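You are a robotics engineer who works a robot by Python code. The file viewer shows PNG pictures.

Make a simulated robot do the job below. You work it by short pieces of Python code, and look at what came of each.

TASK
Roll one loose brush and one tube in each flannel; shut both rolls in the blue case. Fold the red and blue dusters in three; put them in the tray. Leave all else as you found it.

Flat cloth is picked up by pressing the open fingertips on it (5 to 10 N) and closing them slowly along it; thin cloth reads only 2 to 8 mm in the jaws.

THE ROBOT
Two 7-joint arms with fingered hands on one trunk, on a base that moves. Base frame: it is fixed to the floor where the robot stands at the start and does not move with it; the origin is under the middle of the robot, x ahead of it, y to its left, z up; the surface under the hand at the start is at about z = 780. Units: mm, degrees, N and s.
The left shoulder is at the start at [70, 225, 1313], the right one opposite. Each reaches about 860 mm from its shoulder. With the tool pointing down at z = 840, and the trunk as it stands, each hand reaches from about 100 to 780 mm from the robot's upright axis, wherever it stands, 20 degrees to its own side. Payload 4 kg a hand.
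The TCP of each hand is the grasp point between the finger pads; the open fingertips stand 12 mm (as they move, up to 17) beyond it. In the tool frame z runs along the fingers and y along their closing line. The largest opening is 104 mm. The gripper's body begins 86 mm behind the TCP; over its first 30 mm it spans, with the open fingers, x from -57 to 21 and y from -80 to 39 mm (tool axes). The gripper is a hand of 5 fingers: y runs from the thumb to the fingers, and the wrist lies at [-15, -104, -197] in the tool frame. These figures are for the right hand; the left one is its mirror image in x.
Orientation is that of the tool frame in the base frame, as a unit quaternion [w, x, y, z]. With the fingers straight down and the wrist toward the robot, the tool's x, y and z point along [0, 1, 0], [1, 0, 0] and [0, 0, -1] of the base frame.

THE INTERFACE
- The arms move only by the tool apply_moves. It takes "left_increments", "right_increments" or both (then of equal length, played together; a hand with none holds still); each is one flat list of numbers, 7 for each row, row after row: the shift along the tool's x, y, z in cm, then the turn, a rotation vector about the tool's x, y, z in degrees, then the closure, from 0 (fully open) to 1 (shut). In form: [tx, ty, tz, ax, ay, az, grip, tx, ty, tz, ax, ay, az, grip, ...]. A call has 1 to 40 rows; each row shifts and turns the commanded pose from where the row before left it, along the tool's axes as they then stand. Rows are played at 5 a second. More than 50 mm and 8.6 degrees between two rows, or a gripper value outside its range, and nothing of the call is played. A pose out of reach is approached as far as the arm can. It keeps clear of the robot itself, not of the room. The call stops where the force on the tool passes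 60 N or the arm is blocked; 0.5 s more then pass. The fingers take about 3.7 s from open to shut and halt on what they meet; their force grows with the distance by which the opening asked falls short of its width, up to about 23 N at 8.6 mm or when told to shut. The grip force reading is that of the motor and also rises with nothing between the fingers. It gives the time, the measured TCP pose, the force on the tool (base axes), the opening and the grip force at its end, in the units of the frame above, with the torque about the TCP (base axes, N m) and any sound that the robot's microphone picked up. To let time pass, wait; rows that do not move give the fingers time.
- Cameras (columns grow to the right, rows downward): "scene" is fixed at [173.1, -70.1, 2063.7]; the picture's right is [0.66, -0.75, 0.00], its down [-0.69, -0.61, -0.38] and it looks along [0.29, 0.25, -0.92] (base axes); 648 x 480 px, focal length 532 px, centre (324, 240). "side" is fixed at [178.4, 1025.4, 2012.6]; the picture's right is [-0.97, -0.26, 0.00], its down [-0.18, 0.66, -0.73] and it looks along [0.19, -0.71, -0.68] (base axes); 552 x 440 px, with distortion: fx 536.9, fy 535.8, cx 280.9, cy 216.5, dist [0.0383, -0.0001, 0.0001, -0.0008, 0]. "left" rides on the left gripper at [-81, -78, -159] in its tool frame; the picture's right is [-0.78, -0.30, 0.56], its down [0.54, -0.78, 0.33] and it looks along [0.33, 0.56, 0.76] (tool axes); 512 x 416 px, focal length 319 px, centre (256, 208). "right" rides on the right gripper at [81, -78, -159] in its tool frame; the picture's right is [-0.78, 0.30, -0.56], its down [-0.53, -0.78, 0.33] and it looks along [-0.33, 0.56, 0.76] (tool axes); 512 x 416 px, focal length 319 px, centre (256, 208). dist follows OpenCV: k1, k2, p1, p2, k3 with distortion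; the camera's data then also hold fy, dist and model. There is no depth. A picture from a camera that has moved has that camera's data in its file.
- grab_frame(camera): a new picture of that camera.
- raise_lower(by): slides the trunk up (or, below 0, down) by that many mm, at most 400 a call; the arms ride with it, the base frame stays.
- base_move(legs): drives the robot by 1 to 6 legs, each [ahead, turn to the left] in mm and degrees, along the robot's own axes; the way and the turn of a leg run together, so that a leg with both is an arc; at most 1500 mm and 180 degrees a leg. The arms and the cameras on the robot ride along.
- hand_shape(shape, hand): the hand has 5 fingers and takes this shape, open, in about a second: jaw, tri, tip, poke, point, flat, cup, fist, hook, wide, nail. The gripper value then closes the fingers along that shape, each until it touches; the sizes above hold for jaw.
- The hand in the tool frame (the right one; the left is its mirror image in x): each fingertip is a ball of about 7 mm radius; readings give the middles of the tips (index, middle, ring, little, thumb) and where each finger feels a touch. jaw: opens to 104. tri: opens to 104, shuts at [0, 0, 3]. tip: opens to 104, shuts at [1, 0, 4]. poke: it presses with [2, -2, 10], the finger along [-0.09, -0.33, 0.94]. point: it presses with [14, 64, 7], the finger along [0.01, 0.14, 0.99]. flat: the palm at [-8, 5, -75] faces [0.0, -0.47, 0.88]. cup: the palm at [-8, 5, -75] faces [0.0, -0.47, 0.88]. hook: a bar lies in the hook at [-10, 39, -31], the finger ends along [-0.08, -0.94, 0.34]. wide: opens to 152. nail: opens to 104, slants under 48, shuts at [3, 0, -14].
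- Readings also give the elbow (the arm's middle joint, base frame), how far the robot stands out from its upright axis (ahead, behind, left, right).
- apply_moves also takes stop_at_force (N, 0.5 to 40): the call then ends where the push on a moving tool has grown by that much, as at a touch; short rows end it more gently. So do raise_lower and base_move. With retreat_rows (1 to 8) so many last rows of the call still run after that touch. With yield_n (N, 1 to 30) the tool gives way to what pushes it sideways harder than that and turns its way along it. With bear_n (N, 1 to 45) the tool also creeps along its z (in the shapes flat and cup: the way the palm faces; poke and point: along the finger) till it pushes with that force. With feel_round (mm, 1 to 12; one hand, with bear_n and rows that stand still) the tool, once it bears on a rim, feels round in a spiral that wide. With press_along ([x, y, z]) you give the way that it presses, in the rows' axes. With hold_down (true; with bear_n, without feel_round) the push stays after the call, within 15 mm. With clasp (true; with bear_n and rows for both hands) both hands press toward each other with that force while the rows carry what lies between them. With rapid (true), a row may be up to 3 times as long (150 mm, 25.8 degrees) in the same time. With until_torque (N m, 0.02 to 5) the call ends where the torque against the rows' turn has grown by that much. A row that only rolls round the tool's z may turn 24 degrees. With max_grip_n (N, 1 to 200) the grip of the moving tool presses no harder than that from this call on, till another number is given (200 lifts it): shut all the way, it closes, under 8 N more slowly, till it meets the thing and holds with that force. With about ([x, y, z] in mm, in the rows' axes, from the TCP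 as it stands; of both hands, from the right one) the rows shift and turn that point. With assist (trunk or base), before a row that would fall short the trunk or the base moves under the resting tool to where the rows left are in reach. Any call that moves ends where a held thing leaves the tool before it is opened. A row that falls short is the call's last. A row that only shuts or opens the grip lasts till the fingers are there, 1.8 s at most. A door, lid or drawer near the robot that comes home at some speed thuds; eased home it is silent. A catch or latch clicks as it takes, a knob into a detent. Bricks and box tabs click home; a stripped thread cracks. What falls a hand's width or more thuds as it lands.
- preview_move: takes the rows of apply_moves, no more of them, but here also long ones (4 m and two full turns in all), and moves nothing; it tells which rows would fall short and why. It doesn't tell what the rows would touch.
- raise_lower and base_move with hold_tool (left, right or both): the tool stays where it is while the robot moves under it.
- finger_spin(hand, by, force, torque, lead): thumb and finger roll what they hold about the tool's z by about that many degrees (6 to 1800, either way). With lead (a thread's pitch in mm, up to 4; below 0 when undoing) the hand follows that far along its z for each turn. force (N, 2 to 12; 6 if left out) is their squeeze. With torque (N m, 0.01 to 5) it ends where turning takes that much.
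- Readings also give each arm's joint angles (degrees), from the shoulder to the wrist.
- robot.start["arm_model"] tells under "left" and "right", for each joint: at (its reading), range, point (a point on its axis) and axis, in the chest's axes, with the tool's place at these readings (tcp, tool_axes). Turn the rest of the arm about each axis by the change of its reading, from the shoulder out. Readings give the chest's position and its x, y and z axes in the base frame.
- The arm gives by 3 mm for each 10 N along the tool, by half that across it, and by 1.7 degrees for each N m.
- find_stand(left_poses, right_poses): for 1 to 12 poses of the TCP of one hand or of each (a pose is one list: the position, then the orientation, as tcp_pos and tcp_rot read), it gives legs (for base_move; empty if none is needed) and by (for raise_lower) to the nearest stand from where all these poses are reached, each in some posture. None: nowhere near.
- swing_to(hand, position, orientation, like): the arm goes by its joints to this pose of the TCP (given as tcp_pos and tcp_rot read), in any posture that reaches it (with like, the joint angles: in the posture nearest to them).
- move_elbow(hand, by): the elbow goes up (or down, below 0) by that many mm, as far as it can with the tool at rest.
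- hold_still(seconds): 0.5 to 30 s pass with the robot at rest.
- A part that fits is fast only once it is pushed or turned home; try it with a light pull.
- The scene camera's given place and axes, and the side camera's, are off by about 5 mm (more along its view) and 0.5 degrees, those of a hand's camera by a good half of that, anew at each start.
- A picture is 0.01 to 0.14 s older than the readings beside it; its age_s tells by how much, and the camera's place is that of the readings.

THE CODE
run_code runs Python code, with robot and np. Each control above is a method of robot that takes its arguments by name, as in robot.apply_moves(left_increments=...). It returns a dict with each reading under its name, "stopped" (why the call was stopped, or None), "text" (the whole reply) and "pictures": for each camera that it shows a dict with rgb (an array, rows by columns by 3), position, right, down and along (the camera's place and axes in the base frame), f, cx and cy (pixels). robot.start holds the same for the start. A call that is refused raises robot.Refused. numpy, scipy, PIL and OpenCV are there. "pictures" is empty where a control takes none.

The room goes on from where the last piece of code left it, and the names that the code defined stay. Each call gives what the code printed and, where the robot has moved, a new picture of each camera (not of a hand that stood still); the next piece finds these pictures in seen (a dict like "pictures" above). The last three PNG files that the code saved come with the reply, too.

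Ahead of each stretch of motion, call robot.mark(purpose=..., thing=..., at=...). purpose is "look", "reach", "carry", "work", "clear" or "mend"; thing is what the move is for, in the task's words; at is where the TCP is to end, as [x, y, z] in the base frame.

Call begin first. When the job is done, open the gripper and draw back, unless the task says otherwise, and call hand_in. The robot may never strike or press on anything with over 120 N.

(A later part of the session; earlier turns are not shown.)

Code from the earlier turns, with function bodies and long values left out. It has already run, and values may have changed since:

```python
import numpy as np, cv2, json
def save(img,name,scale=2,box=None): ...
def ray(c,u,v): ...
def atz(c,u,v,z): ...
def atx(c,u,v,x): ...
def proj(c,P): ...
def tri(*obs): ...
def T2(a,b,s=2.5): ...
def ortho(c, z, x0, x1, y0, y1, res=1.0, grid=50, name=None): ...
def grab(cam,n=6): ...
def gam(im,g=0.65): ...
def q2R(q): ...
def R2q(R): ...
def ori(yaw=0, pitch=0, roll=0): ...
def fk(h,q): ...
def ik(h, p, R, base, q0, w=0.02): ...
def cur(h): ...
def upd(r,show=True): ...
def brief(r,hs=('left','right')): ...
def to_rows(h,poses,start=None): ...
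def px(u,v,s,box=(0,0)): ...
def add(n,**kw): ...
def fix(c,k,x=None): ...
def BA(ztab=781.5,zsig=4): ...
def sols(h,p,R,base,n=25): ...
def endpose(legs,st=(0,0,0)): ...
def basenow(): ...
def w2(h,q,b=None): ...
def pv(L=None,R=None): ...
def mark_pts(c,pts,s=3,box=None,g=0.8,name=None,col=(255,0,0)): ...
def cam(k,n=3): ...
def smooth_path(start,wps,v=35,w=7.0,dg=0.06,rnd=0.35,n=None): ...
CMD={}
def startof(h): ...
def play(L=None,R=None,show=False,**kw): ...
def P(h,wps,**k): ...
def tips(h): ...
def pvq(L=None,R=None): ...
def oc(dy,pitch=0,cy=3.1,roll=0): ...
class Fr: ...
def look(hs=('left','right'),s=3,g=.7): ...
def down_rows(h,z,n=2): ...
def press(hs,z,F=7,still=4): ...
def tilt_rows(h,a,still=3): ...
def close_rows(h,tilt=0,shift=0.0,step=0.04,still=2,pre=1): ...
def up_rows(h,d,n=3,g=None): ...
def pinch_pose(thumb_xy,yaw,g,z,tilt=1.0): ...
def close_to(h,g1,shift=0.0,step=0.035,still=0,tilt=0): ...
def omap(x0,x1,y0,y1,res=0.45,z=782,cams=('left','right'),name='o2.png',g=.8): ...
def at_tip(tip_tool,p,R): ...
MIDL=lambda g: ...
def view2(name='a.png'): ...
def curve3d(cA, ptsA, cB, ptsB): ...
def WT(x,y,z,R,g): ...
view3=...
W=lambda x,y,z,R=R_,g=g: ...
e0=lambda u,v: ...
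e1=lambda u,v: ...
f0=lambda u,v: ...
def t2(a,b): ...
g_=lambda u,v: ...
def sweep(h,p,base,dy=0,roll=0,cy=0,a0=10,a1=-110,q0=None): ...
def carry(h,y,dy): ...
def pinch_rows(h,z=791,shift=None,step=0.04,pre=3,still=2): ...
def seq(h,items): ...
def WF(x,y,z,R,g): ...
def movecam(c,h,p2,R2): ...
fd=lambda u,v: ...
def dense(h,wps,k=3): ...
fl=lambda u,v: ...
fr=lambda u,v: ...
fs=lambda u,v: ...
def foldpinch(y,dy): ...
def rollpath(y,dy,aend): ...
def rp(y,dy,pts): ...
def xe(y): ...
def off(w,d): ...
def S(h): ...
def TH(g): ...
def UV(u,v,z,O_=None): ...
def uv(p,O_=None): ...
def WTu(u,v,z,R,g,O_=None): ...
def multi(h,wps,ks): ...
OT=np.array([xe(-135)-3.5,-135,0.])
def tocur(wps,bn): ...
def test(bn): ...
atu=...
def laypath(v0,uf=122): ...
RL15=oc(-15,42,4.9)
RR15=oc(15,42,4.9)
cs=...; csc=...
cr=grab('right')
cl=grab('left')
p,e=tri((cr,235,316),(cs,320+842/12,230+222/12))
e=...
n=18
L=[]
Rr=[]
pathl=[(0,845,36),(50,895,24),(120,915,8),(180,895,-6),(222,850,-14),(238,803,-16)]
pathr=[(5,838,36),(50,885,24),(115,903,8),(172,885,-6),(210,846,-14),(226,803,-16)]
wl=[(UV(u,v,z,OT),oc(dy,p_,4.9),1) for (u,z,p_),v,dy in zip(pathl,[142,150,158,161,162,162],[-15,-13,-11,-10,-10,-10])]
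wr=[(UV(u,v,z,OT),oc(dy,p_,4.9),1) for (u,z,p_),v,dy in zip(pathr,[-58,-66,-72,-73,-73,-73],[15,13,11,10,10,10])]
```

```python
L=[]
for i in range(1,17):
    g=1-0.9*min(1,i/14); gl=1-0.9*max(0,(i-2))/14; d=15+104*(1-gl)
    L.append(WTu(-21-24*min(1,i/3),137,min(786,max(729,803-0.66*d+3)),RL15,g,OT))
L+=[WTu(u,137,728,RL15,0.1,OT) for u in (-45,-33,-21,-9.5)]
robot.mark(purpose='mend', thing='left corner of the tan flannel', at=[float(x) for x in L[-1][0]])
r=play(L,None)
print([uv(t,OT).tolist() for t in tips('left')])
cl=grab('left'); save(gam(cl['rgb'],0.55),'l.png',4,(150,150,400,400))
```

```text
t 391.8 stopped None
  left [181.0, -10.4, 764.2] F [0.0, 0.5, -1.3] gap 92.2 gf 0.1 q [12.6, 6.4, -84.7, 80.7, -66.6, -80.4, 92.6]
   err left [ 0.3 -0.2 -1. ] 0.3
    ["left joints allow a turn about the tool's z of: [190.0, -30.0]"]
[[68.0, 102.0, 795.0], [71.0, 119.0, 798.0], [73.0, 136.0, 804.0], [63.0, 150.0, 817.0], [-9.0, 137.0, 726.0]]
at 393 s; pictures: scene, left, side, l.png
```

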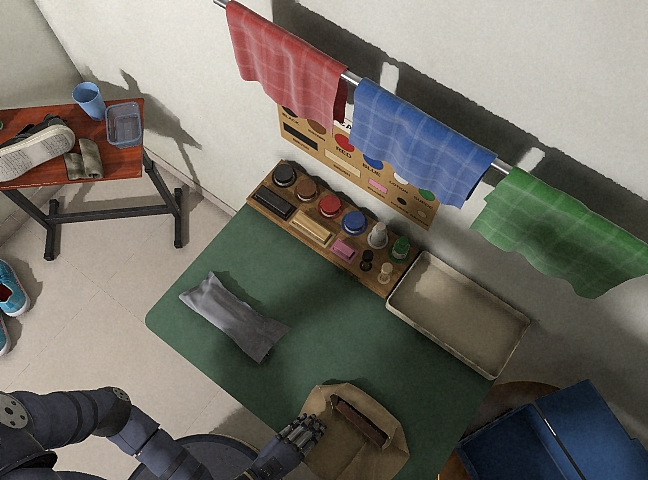

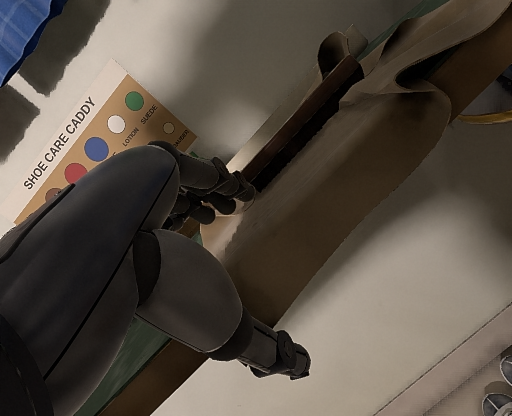

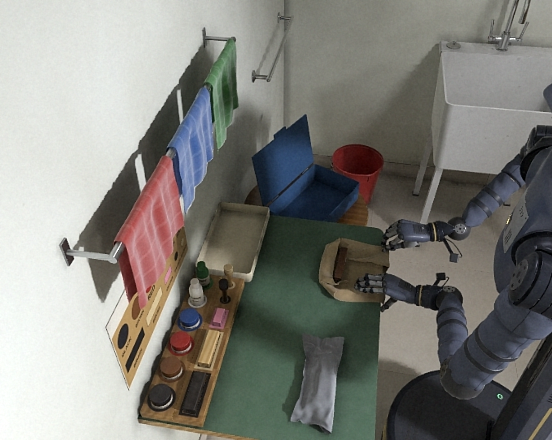

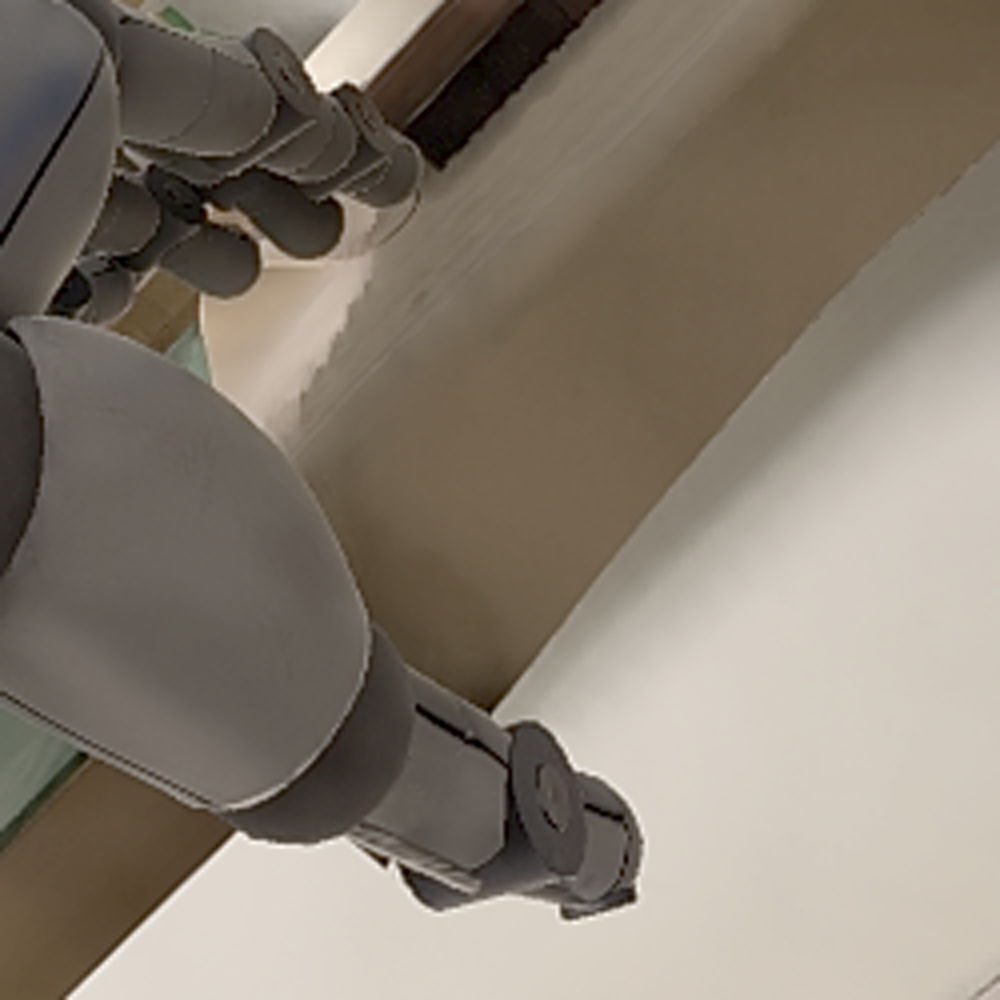

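```python
pts=[(-3,730),(-2,736),(-3,741),(-8,746),(-9.5,752),(-9.5,759),(-9.5,766),(-9.5,773),(-10,780),(-10,785)]
L=[WTu(u,137,z,RL15,0.1+0.04*max(0,i-1),OT) for i,(u,z) in enumerate(pts)]
r=play(L,None)
cl=grab('left'); save(gam(cl['rgb'],0.55),'l.png',4,(150,150,400,400))
print([uv(t,OT).tolist() for t in tips('left')])
```

```text
t 397.3 stopped None
  left [168.6, -7.0, 810.8] F [1.6, 1.0, -1.6] gap 58.9 gf 0.0 q [12.3, 8.9, -84.8, 92.2, -65.5, -84.3, 84.3]
   err left [ 0.6 -0.  -0.6] 0.2
    ["left joints allow a turn about the tool's z of: [210.0, -40.0]"]
[[44.0, 112.0, 830.0], [48.0, 128.0, 834.0], [48.0, 143.0, 839.0], [45.0, 158.0, 853.0], [-8.0, 136.0, 785.0]]
at 398 s; pictures: scene, left, side, l.png
```

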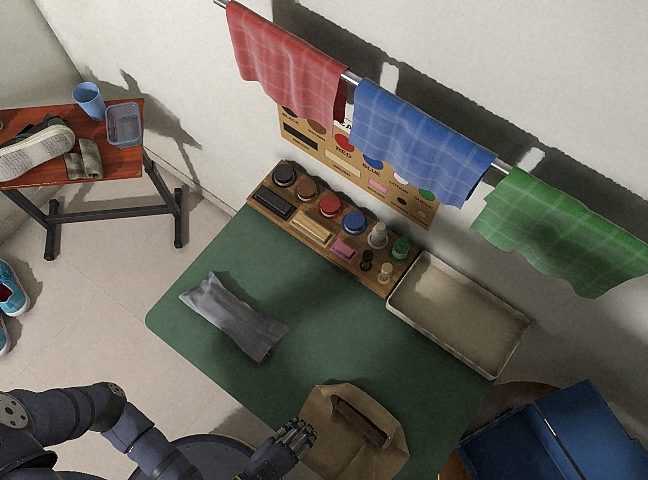

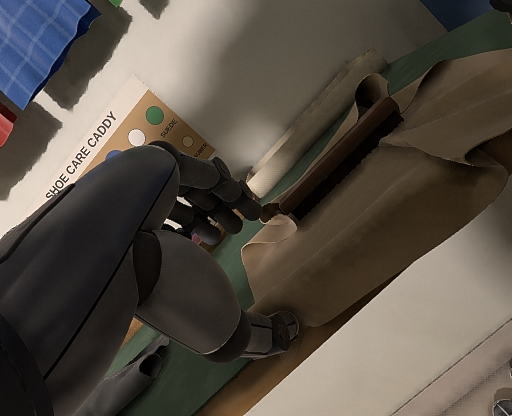

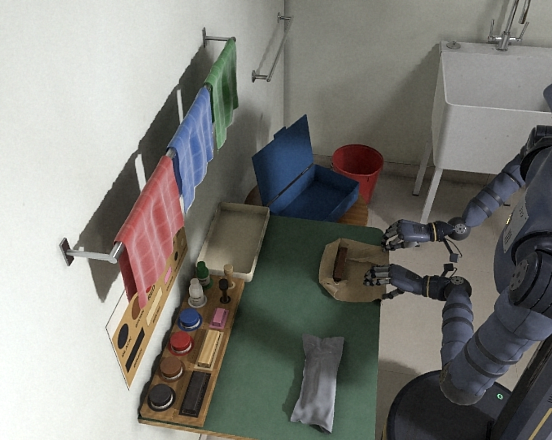

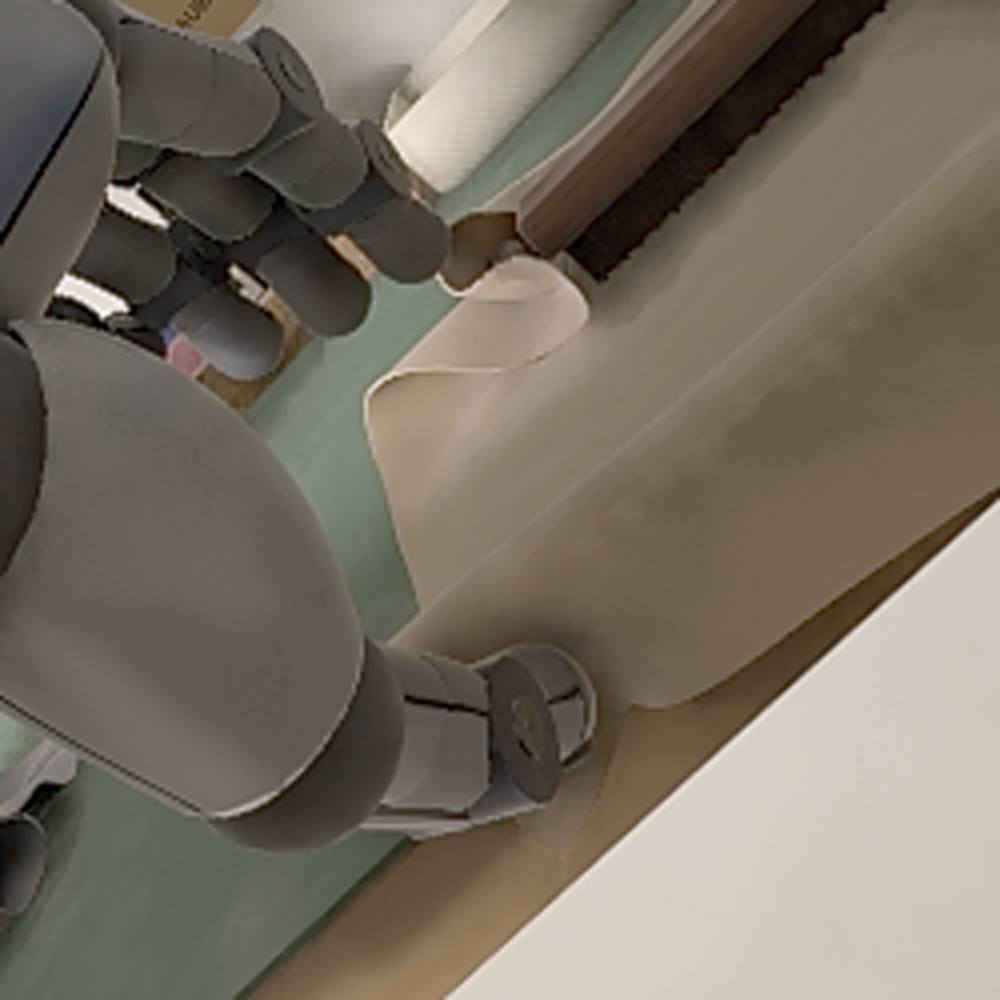

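```python
L=multi('left',[WTu(-40,134,785,RL15,0.3,OT),WTu(-55,130,745,RL15,0.12,OT)],[3,4])
r=play(L,None)
cl=grab('left'); cr=grab('right'); cs=grab('side',8); csc=grab('scene',8)
save(gam(cl['rgb'],0.55),'l.png',4,(200,80,512,380))
save(gam(cs['rgb'],0.7),'d.png',14,(340,245,410,315))
save(gam(cr['rgb'],0.6),'r.png',4,(0,0,280,300))
```

```text
t 402.1 stopped None
  left [135.0, -21.4, 781.1] F [1.2, 0.5, -0.4] gap 91.6 gf 0.1 q [9.4, 5.3, -87.8, 84.7, -69.0, -85.7, 89.4]
   err left [-0.2 -0.5 -0.4] 0.3
    ["left joints allow a turn about the tool's z of: [200.0, -30.0]"]
at 405 s; pictures: scene, left, side, l.png, d.png, r.png
```

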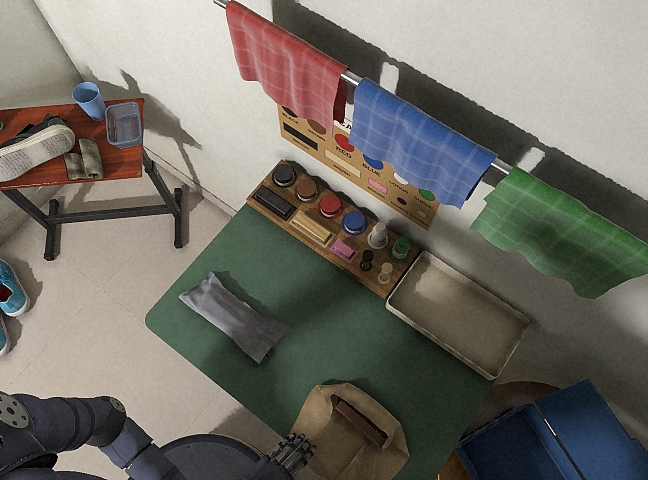

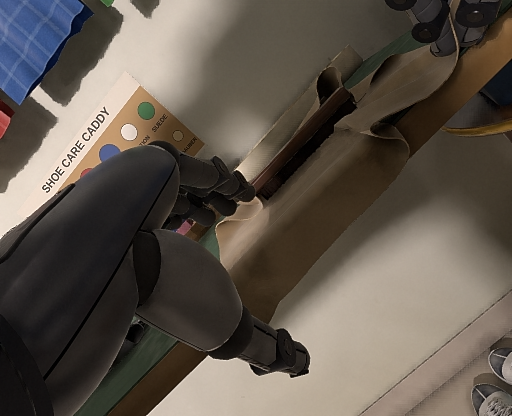

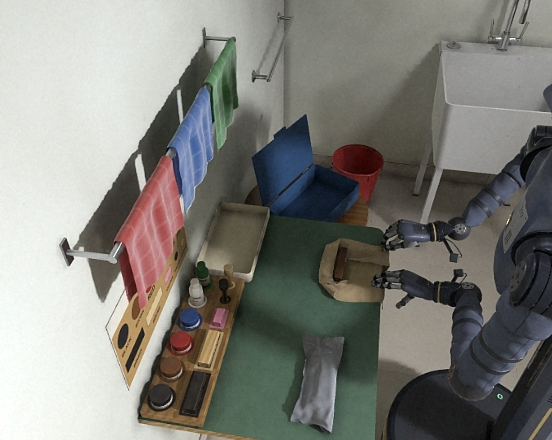

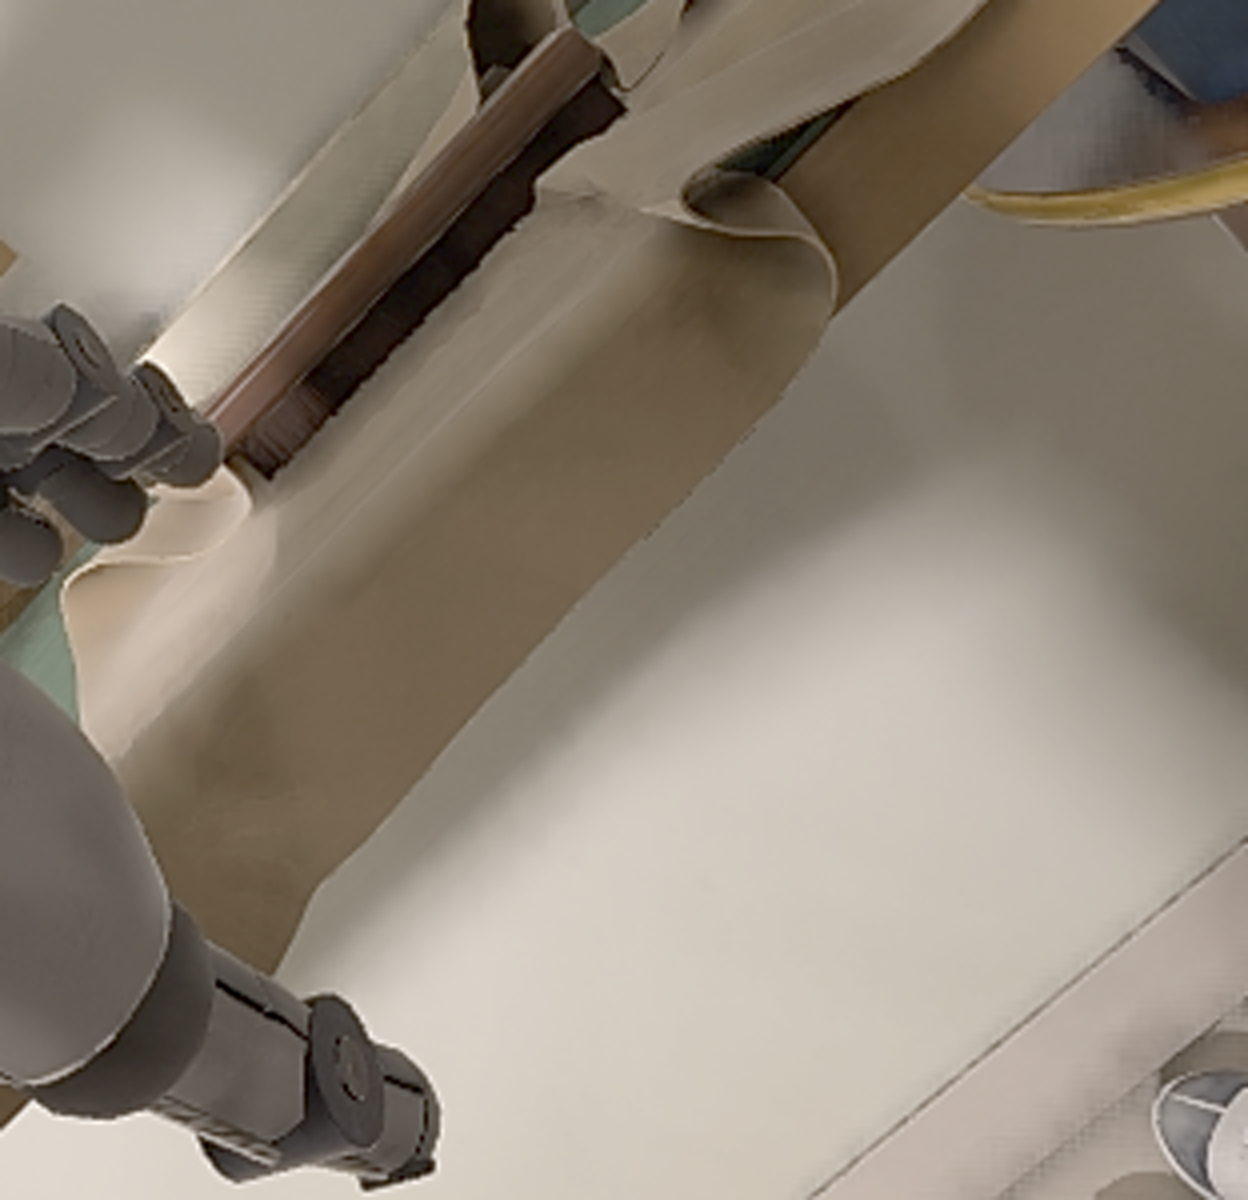

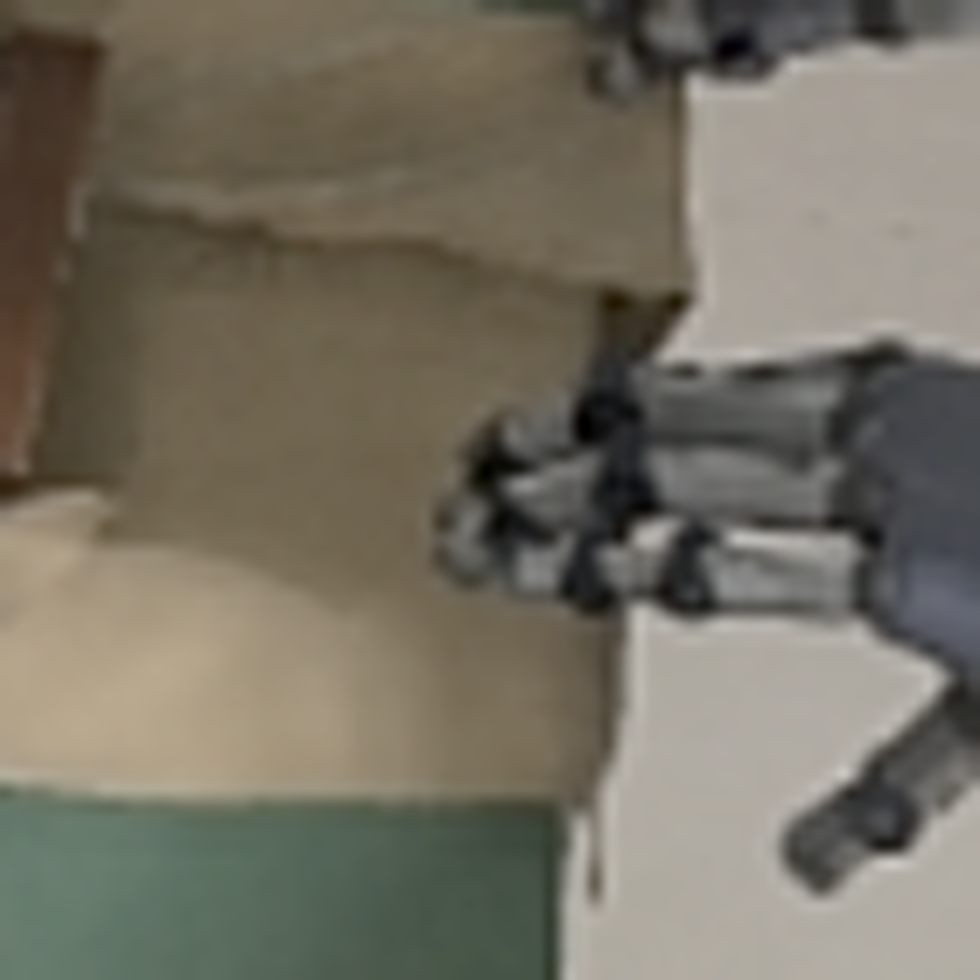

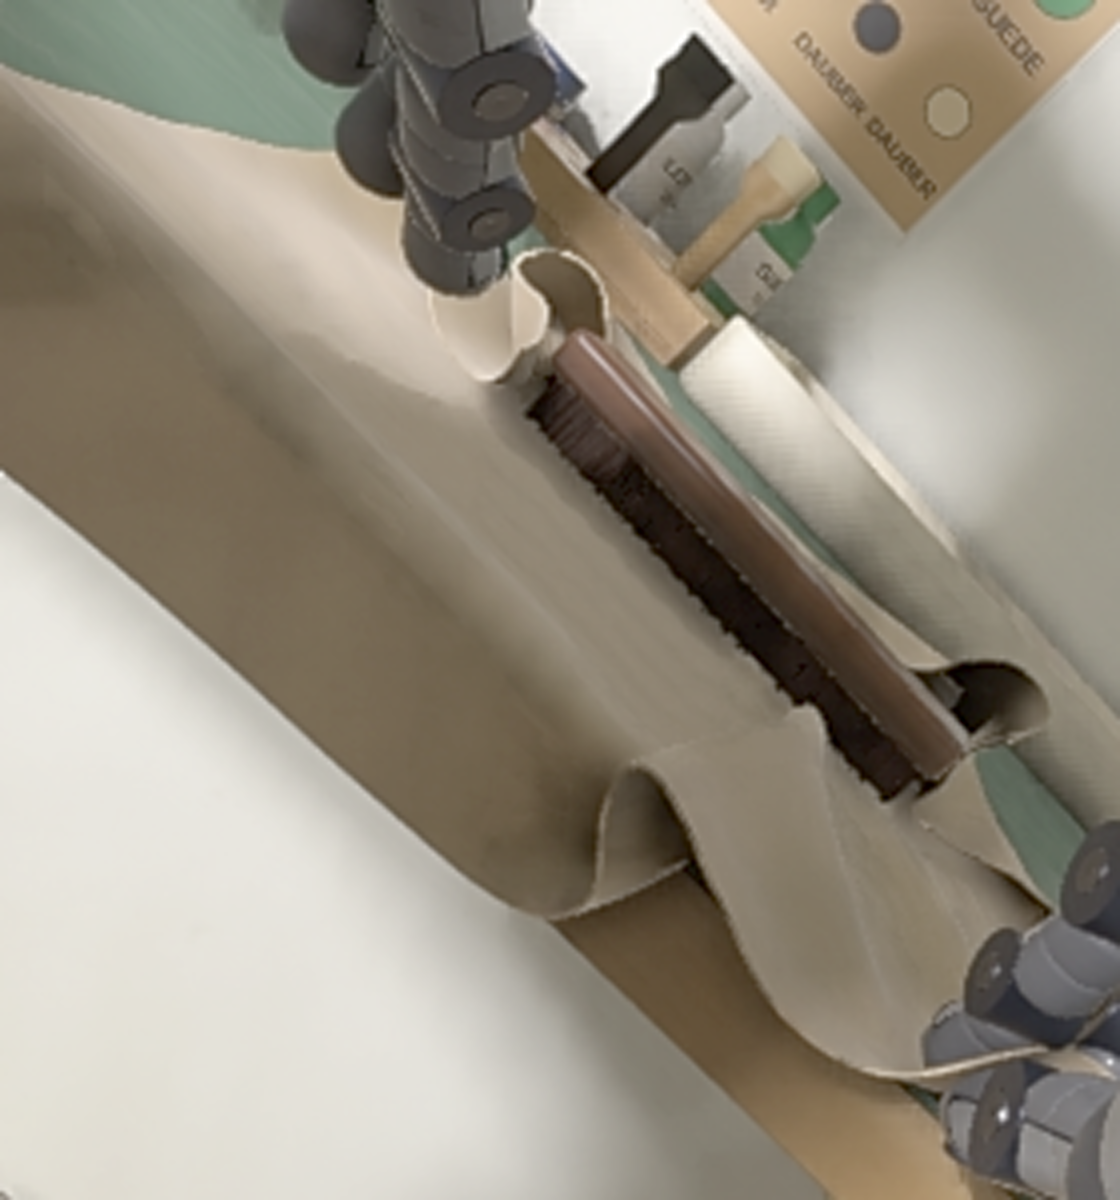

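```python
L=multi('left',[WTu(-58,150,730,RL15,0.12,OT),WTu(-58,150,723,RL15,0.12,OT)],[2,2])
robot.mark(purpose='mend', thing='left corner of the tan flannel', at=[float(x) for x in L[-1][0]])
r=play(L,None)
pa42=[0,-np.sin(np.radians(42)),np.cos(np.radians(42))]
L=[L[-1]]*5+[WTu(-58+18*i/4,150,723,RL15,0.12,OT) for i in range(1,5)]+[WTu(-40,150,723,RL15,0.12,OT)]
r=play(L,None,bear_n=5,press_along=pa42)
print([uv(t,OT).tolist() for t in tips('left')])
cl=grab('left'); cr=grab('right'); cs=grab('side',8)
save(gam(cl['rgb'],0.55),'l.png',4,(200,80,512,380))
save(gam(cs['rgb'],0.7),'d.png',14,(340,245,410,315))
```

```text
t 406.7 stopped None
  left [130.2, -0.7, 758.9] F [1.3, 0.8, -0.9] gap 91.6 gf 0.1 q [8.3, 7.7, -88.1, 83.0, -70.3, -84.9, 93.4]
   err left [-0.3  0.5 -0.6] 0.3
    ["left joints allow a turn about the tool's z of: [200.0, -40.0]"]
t 409.3 stopped None
  left [146.2, 0.0, 754.3] F [-2.8, 0.3, 6.9] gap 90.8 gf 0.0 q [9.5, 7.6, -87.1, 80.9, -70.2, -82.9, 95.1]
   err left [-2.3 -0.3 -5.2] 0.9
    ['left_touch: [[-7.7, 48.6, 7.9], -, -, -, -]', "left joints allow a turn about the tool's z of: [190.0, -40.0]"]
[[33.0, 117.0, 785.0], [37.0, 133.0, 788.0], [38.0, 149.0, 794.0], [29.0, 164.0, 808.0], [-42.0, 150.0, 717.0]]
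at 412 s; pictures: scene, left, side, l.png, d.png
```

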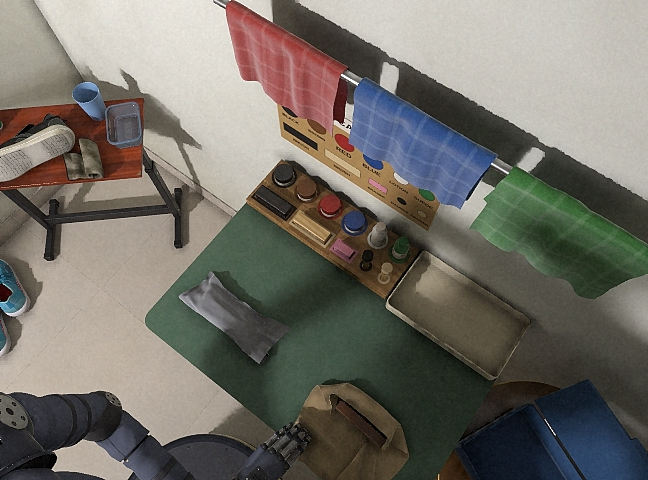

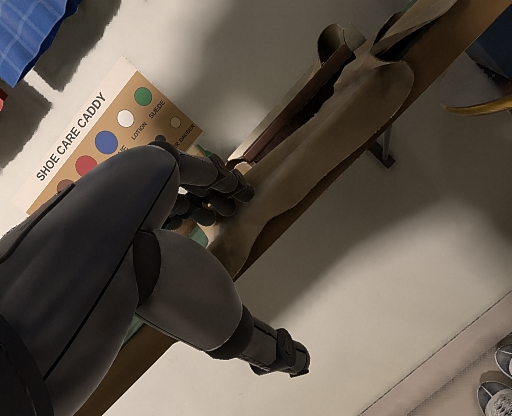

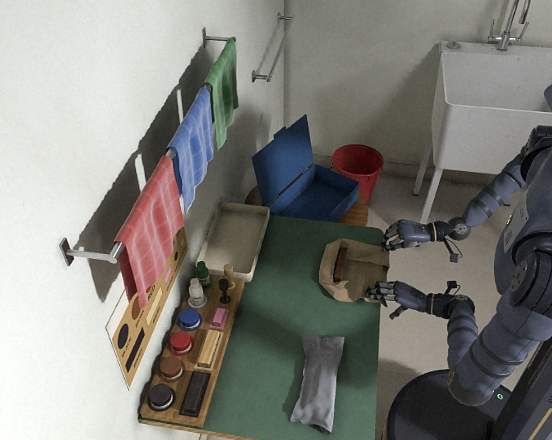

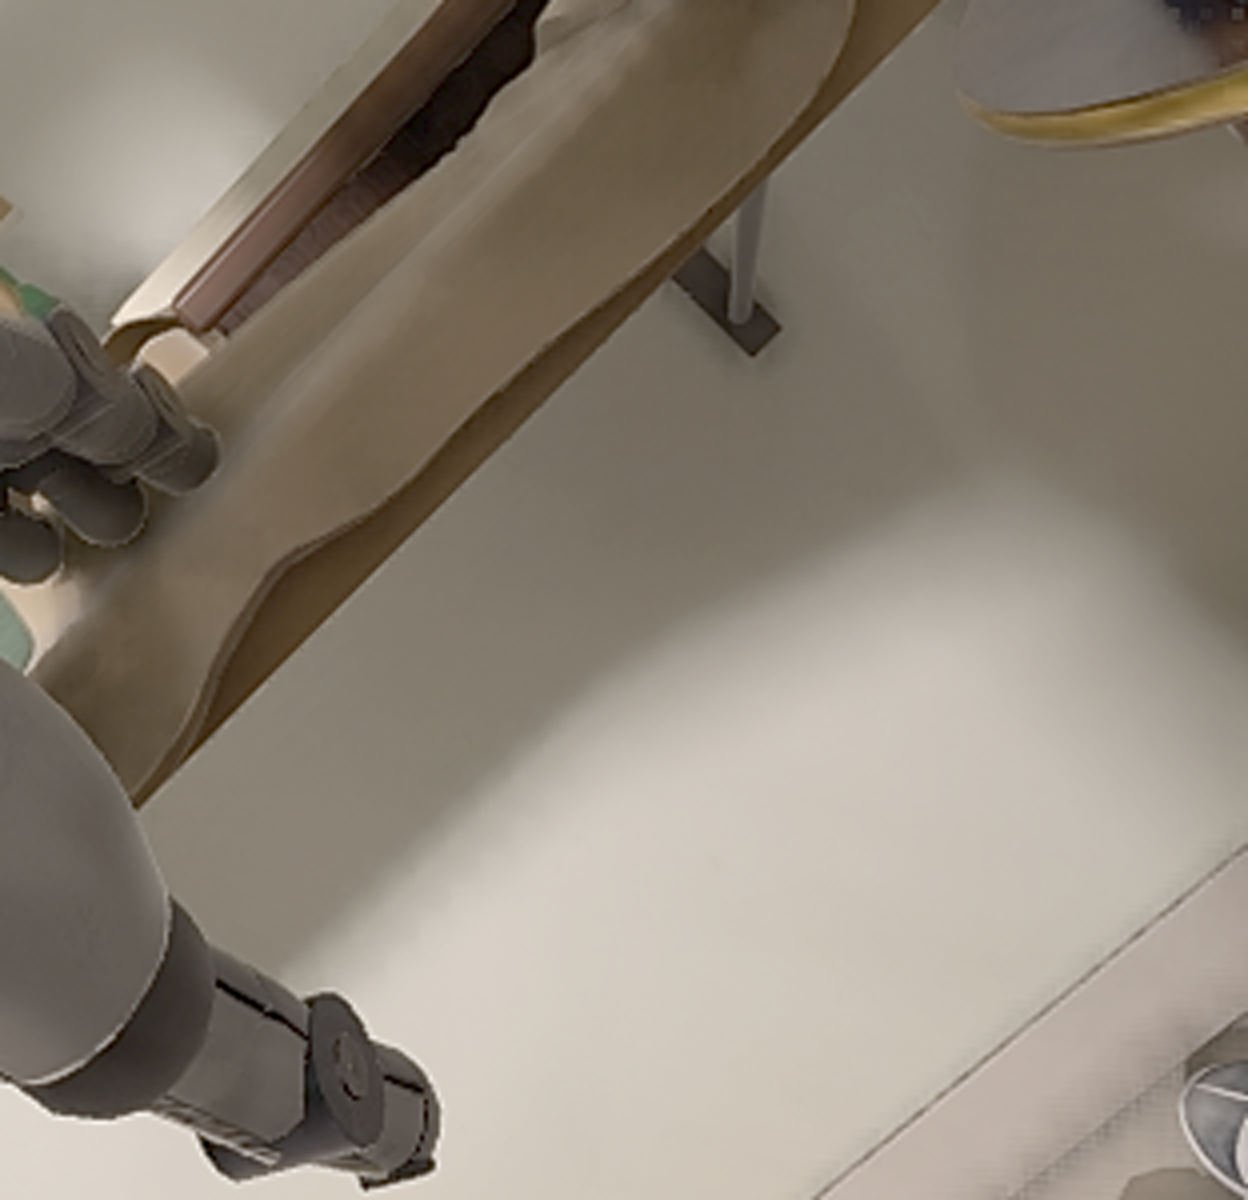

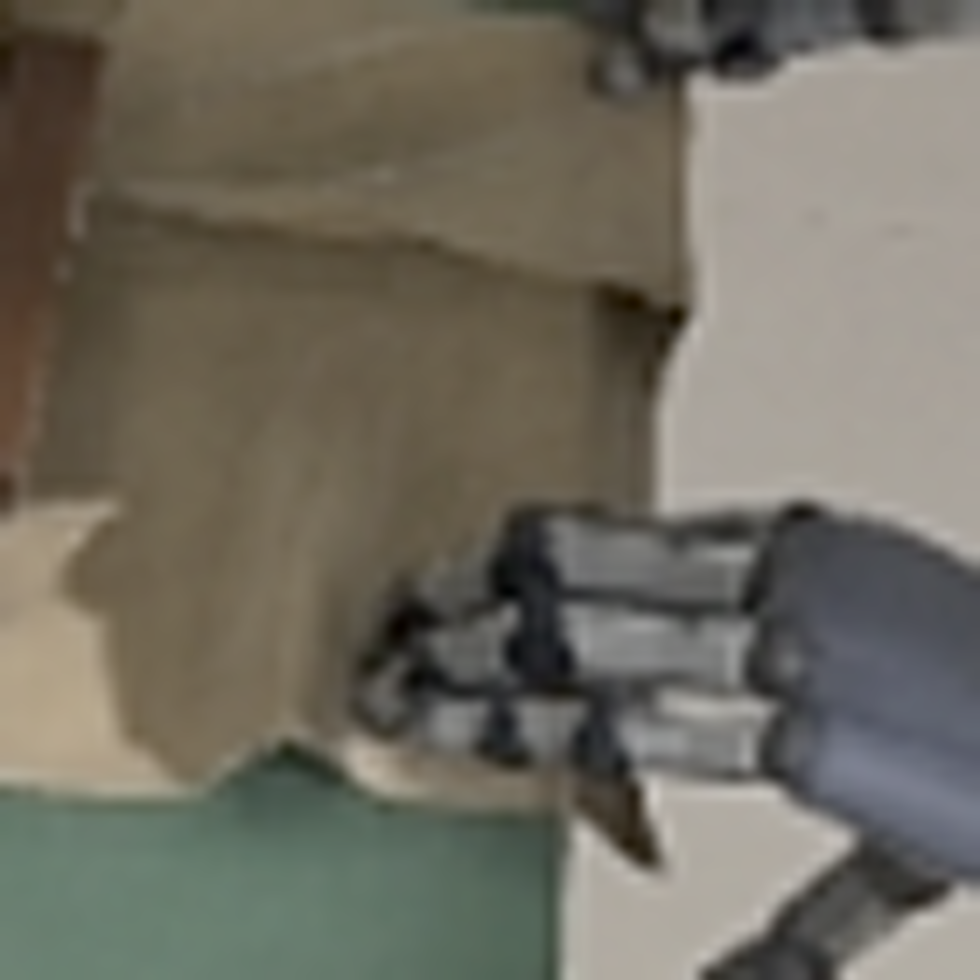

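```python
print(uv(atz(cs,340+660/14,245+868/14,765),OT),uv(atz(cs,340+655/14,245+500/14,770),OT))
print([uv(atu(cl,200+u/4,80+v/4,-22),OT).tolist() for u,v in [(140,790),(205,690),(270,578),(380,505),(500,388),(640,268)]])
r=play([WTu(-40,150,732,RL15,0.12,OT),WTu(-40,150,740,RL15,0.12,OT)],None); CMD.pop('left')
L=multi('left',[WTu(-25,135,742,RL15,0.2,OT),WTu(-9.5,127,745,RL15,0.22,OT),WTu(-9.5,127,784,RL15,0.5,OT)],[2,2,6])
r=play(L,None)
print([uv(t,OT).tolist() for t in tips('left')])
cl=grab('left'); save(gam(cl['rgb'],0.55),'l.png',4,(150,150,400,400))
```

```text
[-21. 158. 765.] [-16.  63. 770.]
[[-22.0, 147.0, 764.0], [-22.0, 130.0, 767.0], [-22.0, 112.0, 771.0], [-22.0, 95.0, 767.0], [-22.0, 74.0, 767.0], [-22.0, 52.0, 765.0]]
t 414.8 stopped None
  left [151.1, 2.9, 772.1] F [0.1, 1.5, -1.3] gap 91.3 gf 0.0 q [9.5, 8.7, -85.6, 86.2, -68.2, -83.6, 90.1]
   err left [ 2.6  2.6 -4.4] 0.8
    ["left joints allow a turn about the tool's z of: [200.0, -40.0]"]
t 417.5 stopped None
  left [166.3, -16.0, 807.4] F [1.6, 0.3, -1.5] gap 51.3 gf 0.1 q [11.8, 7.2, -84.5, 90.3, -66.0, -83.9, 84.4]
   err left [ 0.   0.1 -0.4] 0.3
    ["left joints allow a turn about the tool's z of: [200.0, -30.0]"]
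[[40.0, 103.0, 825.0], [44.0, 120.0, 828.0], [43.0, 136.0, 833.0], [38.0, 150.0, 846.0], [-6.0, 125.0, 786.0]]
at 418 s; pictures: scene, left, side, l.png
```

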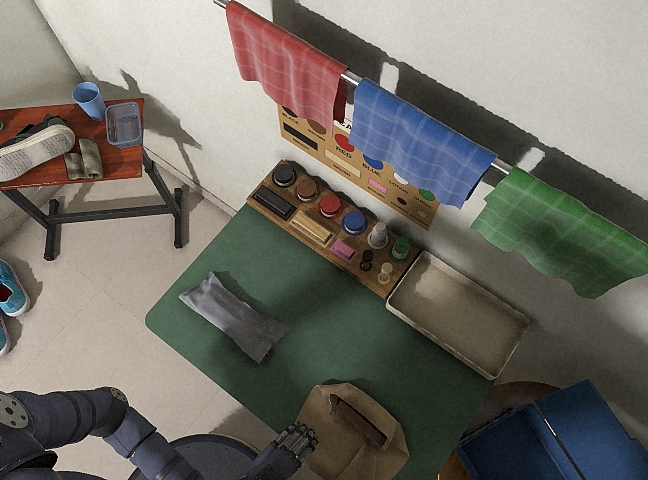

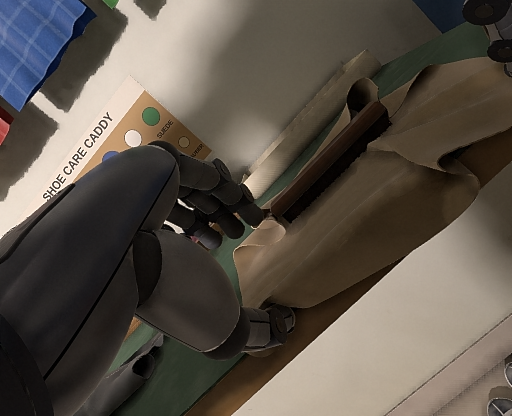

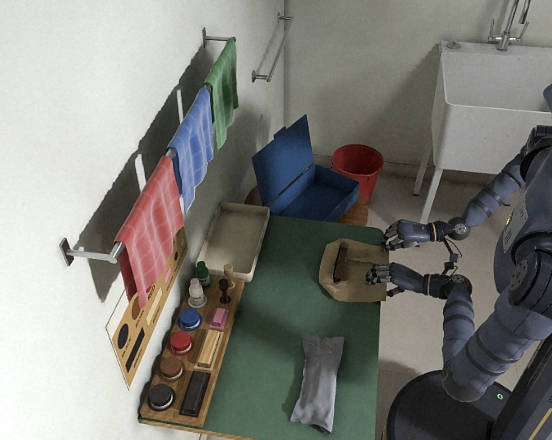

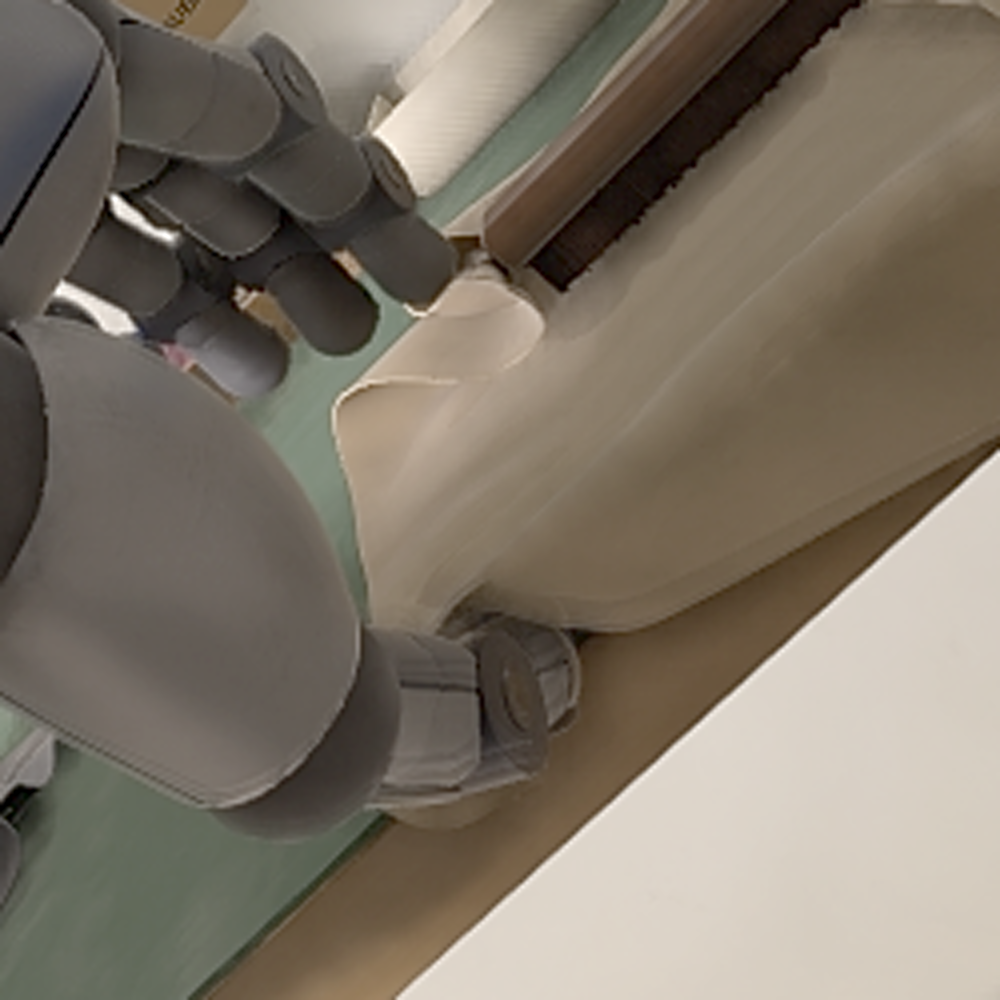

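```python
L=[WTu(-10,127,785,RL15,min(1,0.5+0.056*i),OT) for i in range(1,13)]
robot.mark(purpose='work', thing='corners of the tan flannel', at=[float(x) for x in L[-1][0]])
r=play(L,None,max_grip_n=200)
print([uv(t,OT).tolist() for t in tips('left')])
cl=grab('left',1); save(gam(cl['rgb'],0.55),'l.png',5,(180,170,380,370))
```

```text
t 421.3 stopped None
  left [146.4, -11.3, 791.8] F [2.0, 2.3, -0.7] gap 0.0 gf 23.2 q [9.6, 7.4, -85.8, 88.5, -68.4, -84.6, 87.1]
   err left [-0.2 -0.3 -0.2] 0.3
    ['left_mean force: [1.84, 2.36, -0.6]', 'right_mean force: [0.07, 1.51, 1.18]', "left joints allow a turn about the tool's z of: [200.0, -40.0]"]
[[-0.0, 118.0, 791.0], [-0.0, 134.0, 790.0], [-1.0, 151.0, 796.0], [-5.0, 166.0, 809.0], [-10.0, 127.0, 784.0]]
at 421 s; pictures: scene, left, side, l.png
```

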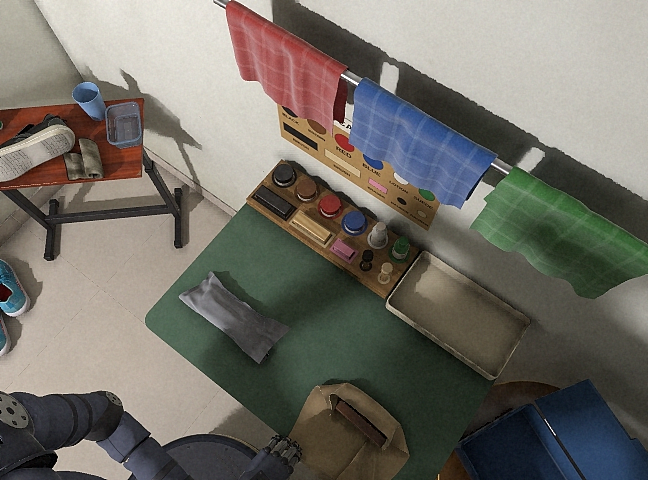

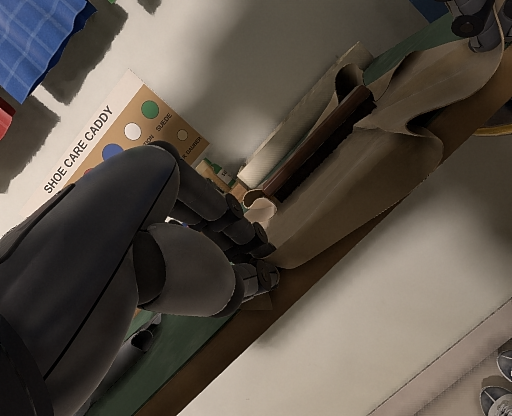

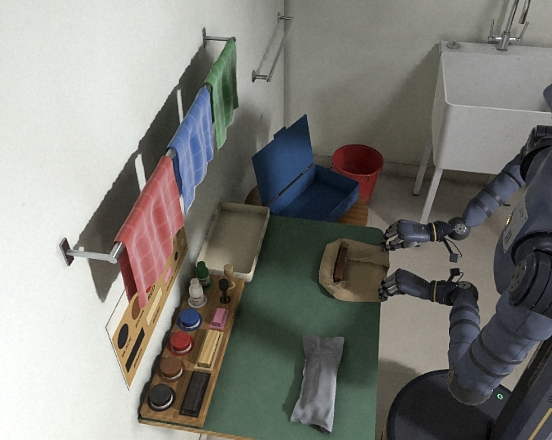

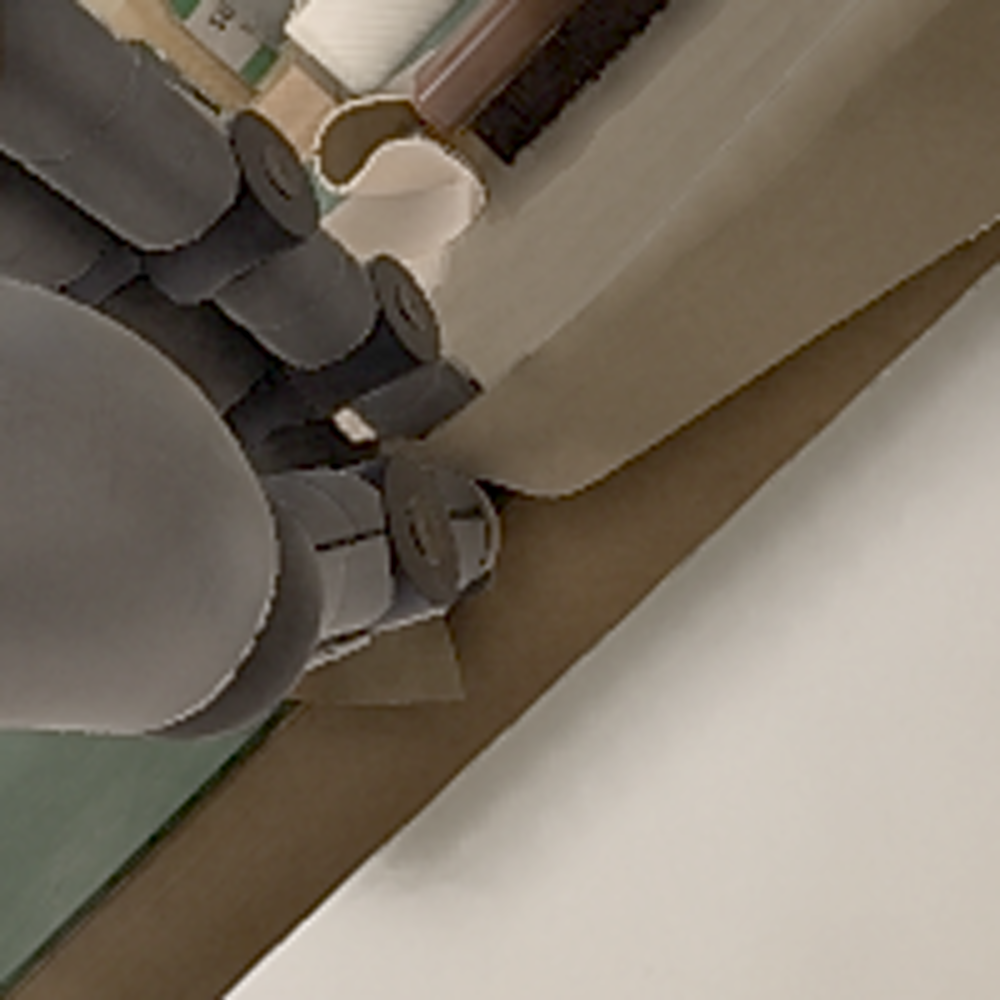

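```python
pathl=[(4,845,36),(52,893,24),(120,912,8),(178,893,-6)]
pathr=[(7,838,36),(50,882,24),(114,900,8),(168,883,-6)]
wl=[(UV(u,v,z,OT),oc(dy,p_,4.9),1) for (u,z,p_),v,dy in zip(pathl,[134,144,151,153],[-15,-13,-11,-10])]
wr=[(UV(u,v,z,OT),oc(dy,p_,4.9),1) for (u,z,p_),v,dy in zip(pathr,[-55,-59,-62,-63],[15,13,11,10])]
L=smooth_path(S('left'),wl,n=16); Rr=smooth_path(S('right'),wr,n=16)
if pvq(L,Rr):
    robot.mark(purpose='work', thing='roll the tan flannel', at=[float(x) for x in wr[-1][0]])
    r=play(L,Rr)
    view3()
    csc=grab('scene',8); cs=grab('side',8)
    save(gam(csc['rgb'],0.7),'s.png',8,(290,350,440,480))
    save(gam(cs['rgb'],0.8),'d.png',10,(295,205,405,315))
```

```text
PREVIEW 16 every row is in reach
t 427.5 stopped None
  left [327.3, 32.2, 893.2] F [0.6, 1.7, -0.8] gap 0.0 gf 22.7 q [33.9, 5.6, -45.3, 93.5, 6.2, -91.6, 47.3]
  right [336.0, -183.1, 883.9] F [-1.0, 0.1, 0.2] gap 0.0 gf 23.3 q [56.6, 47.6, -73.3, 93.7, 54.3, -53.9, 28.2]
   err left [-0.1 -0.4  0.2] 0.4
   err right [0.1 0.3 0.9] 0.6
    ["left joints allow a turn about the tool's z of: [150.0, -50.0]", "right joints allow a turn about the tool's z of: [170.0, -110.0]"]
at 430 s; pictures: scene, right, left, side, a.png, s.png, d.png
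```

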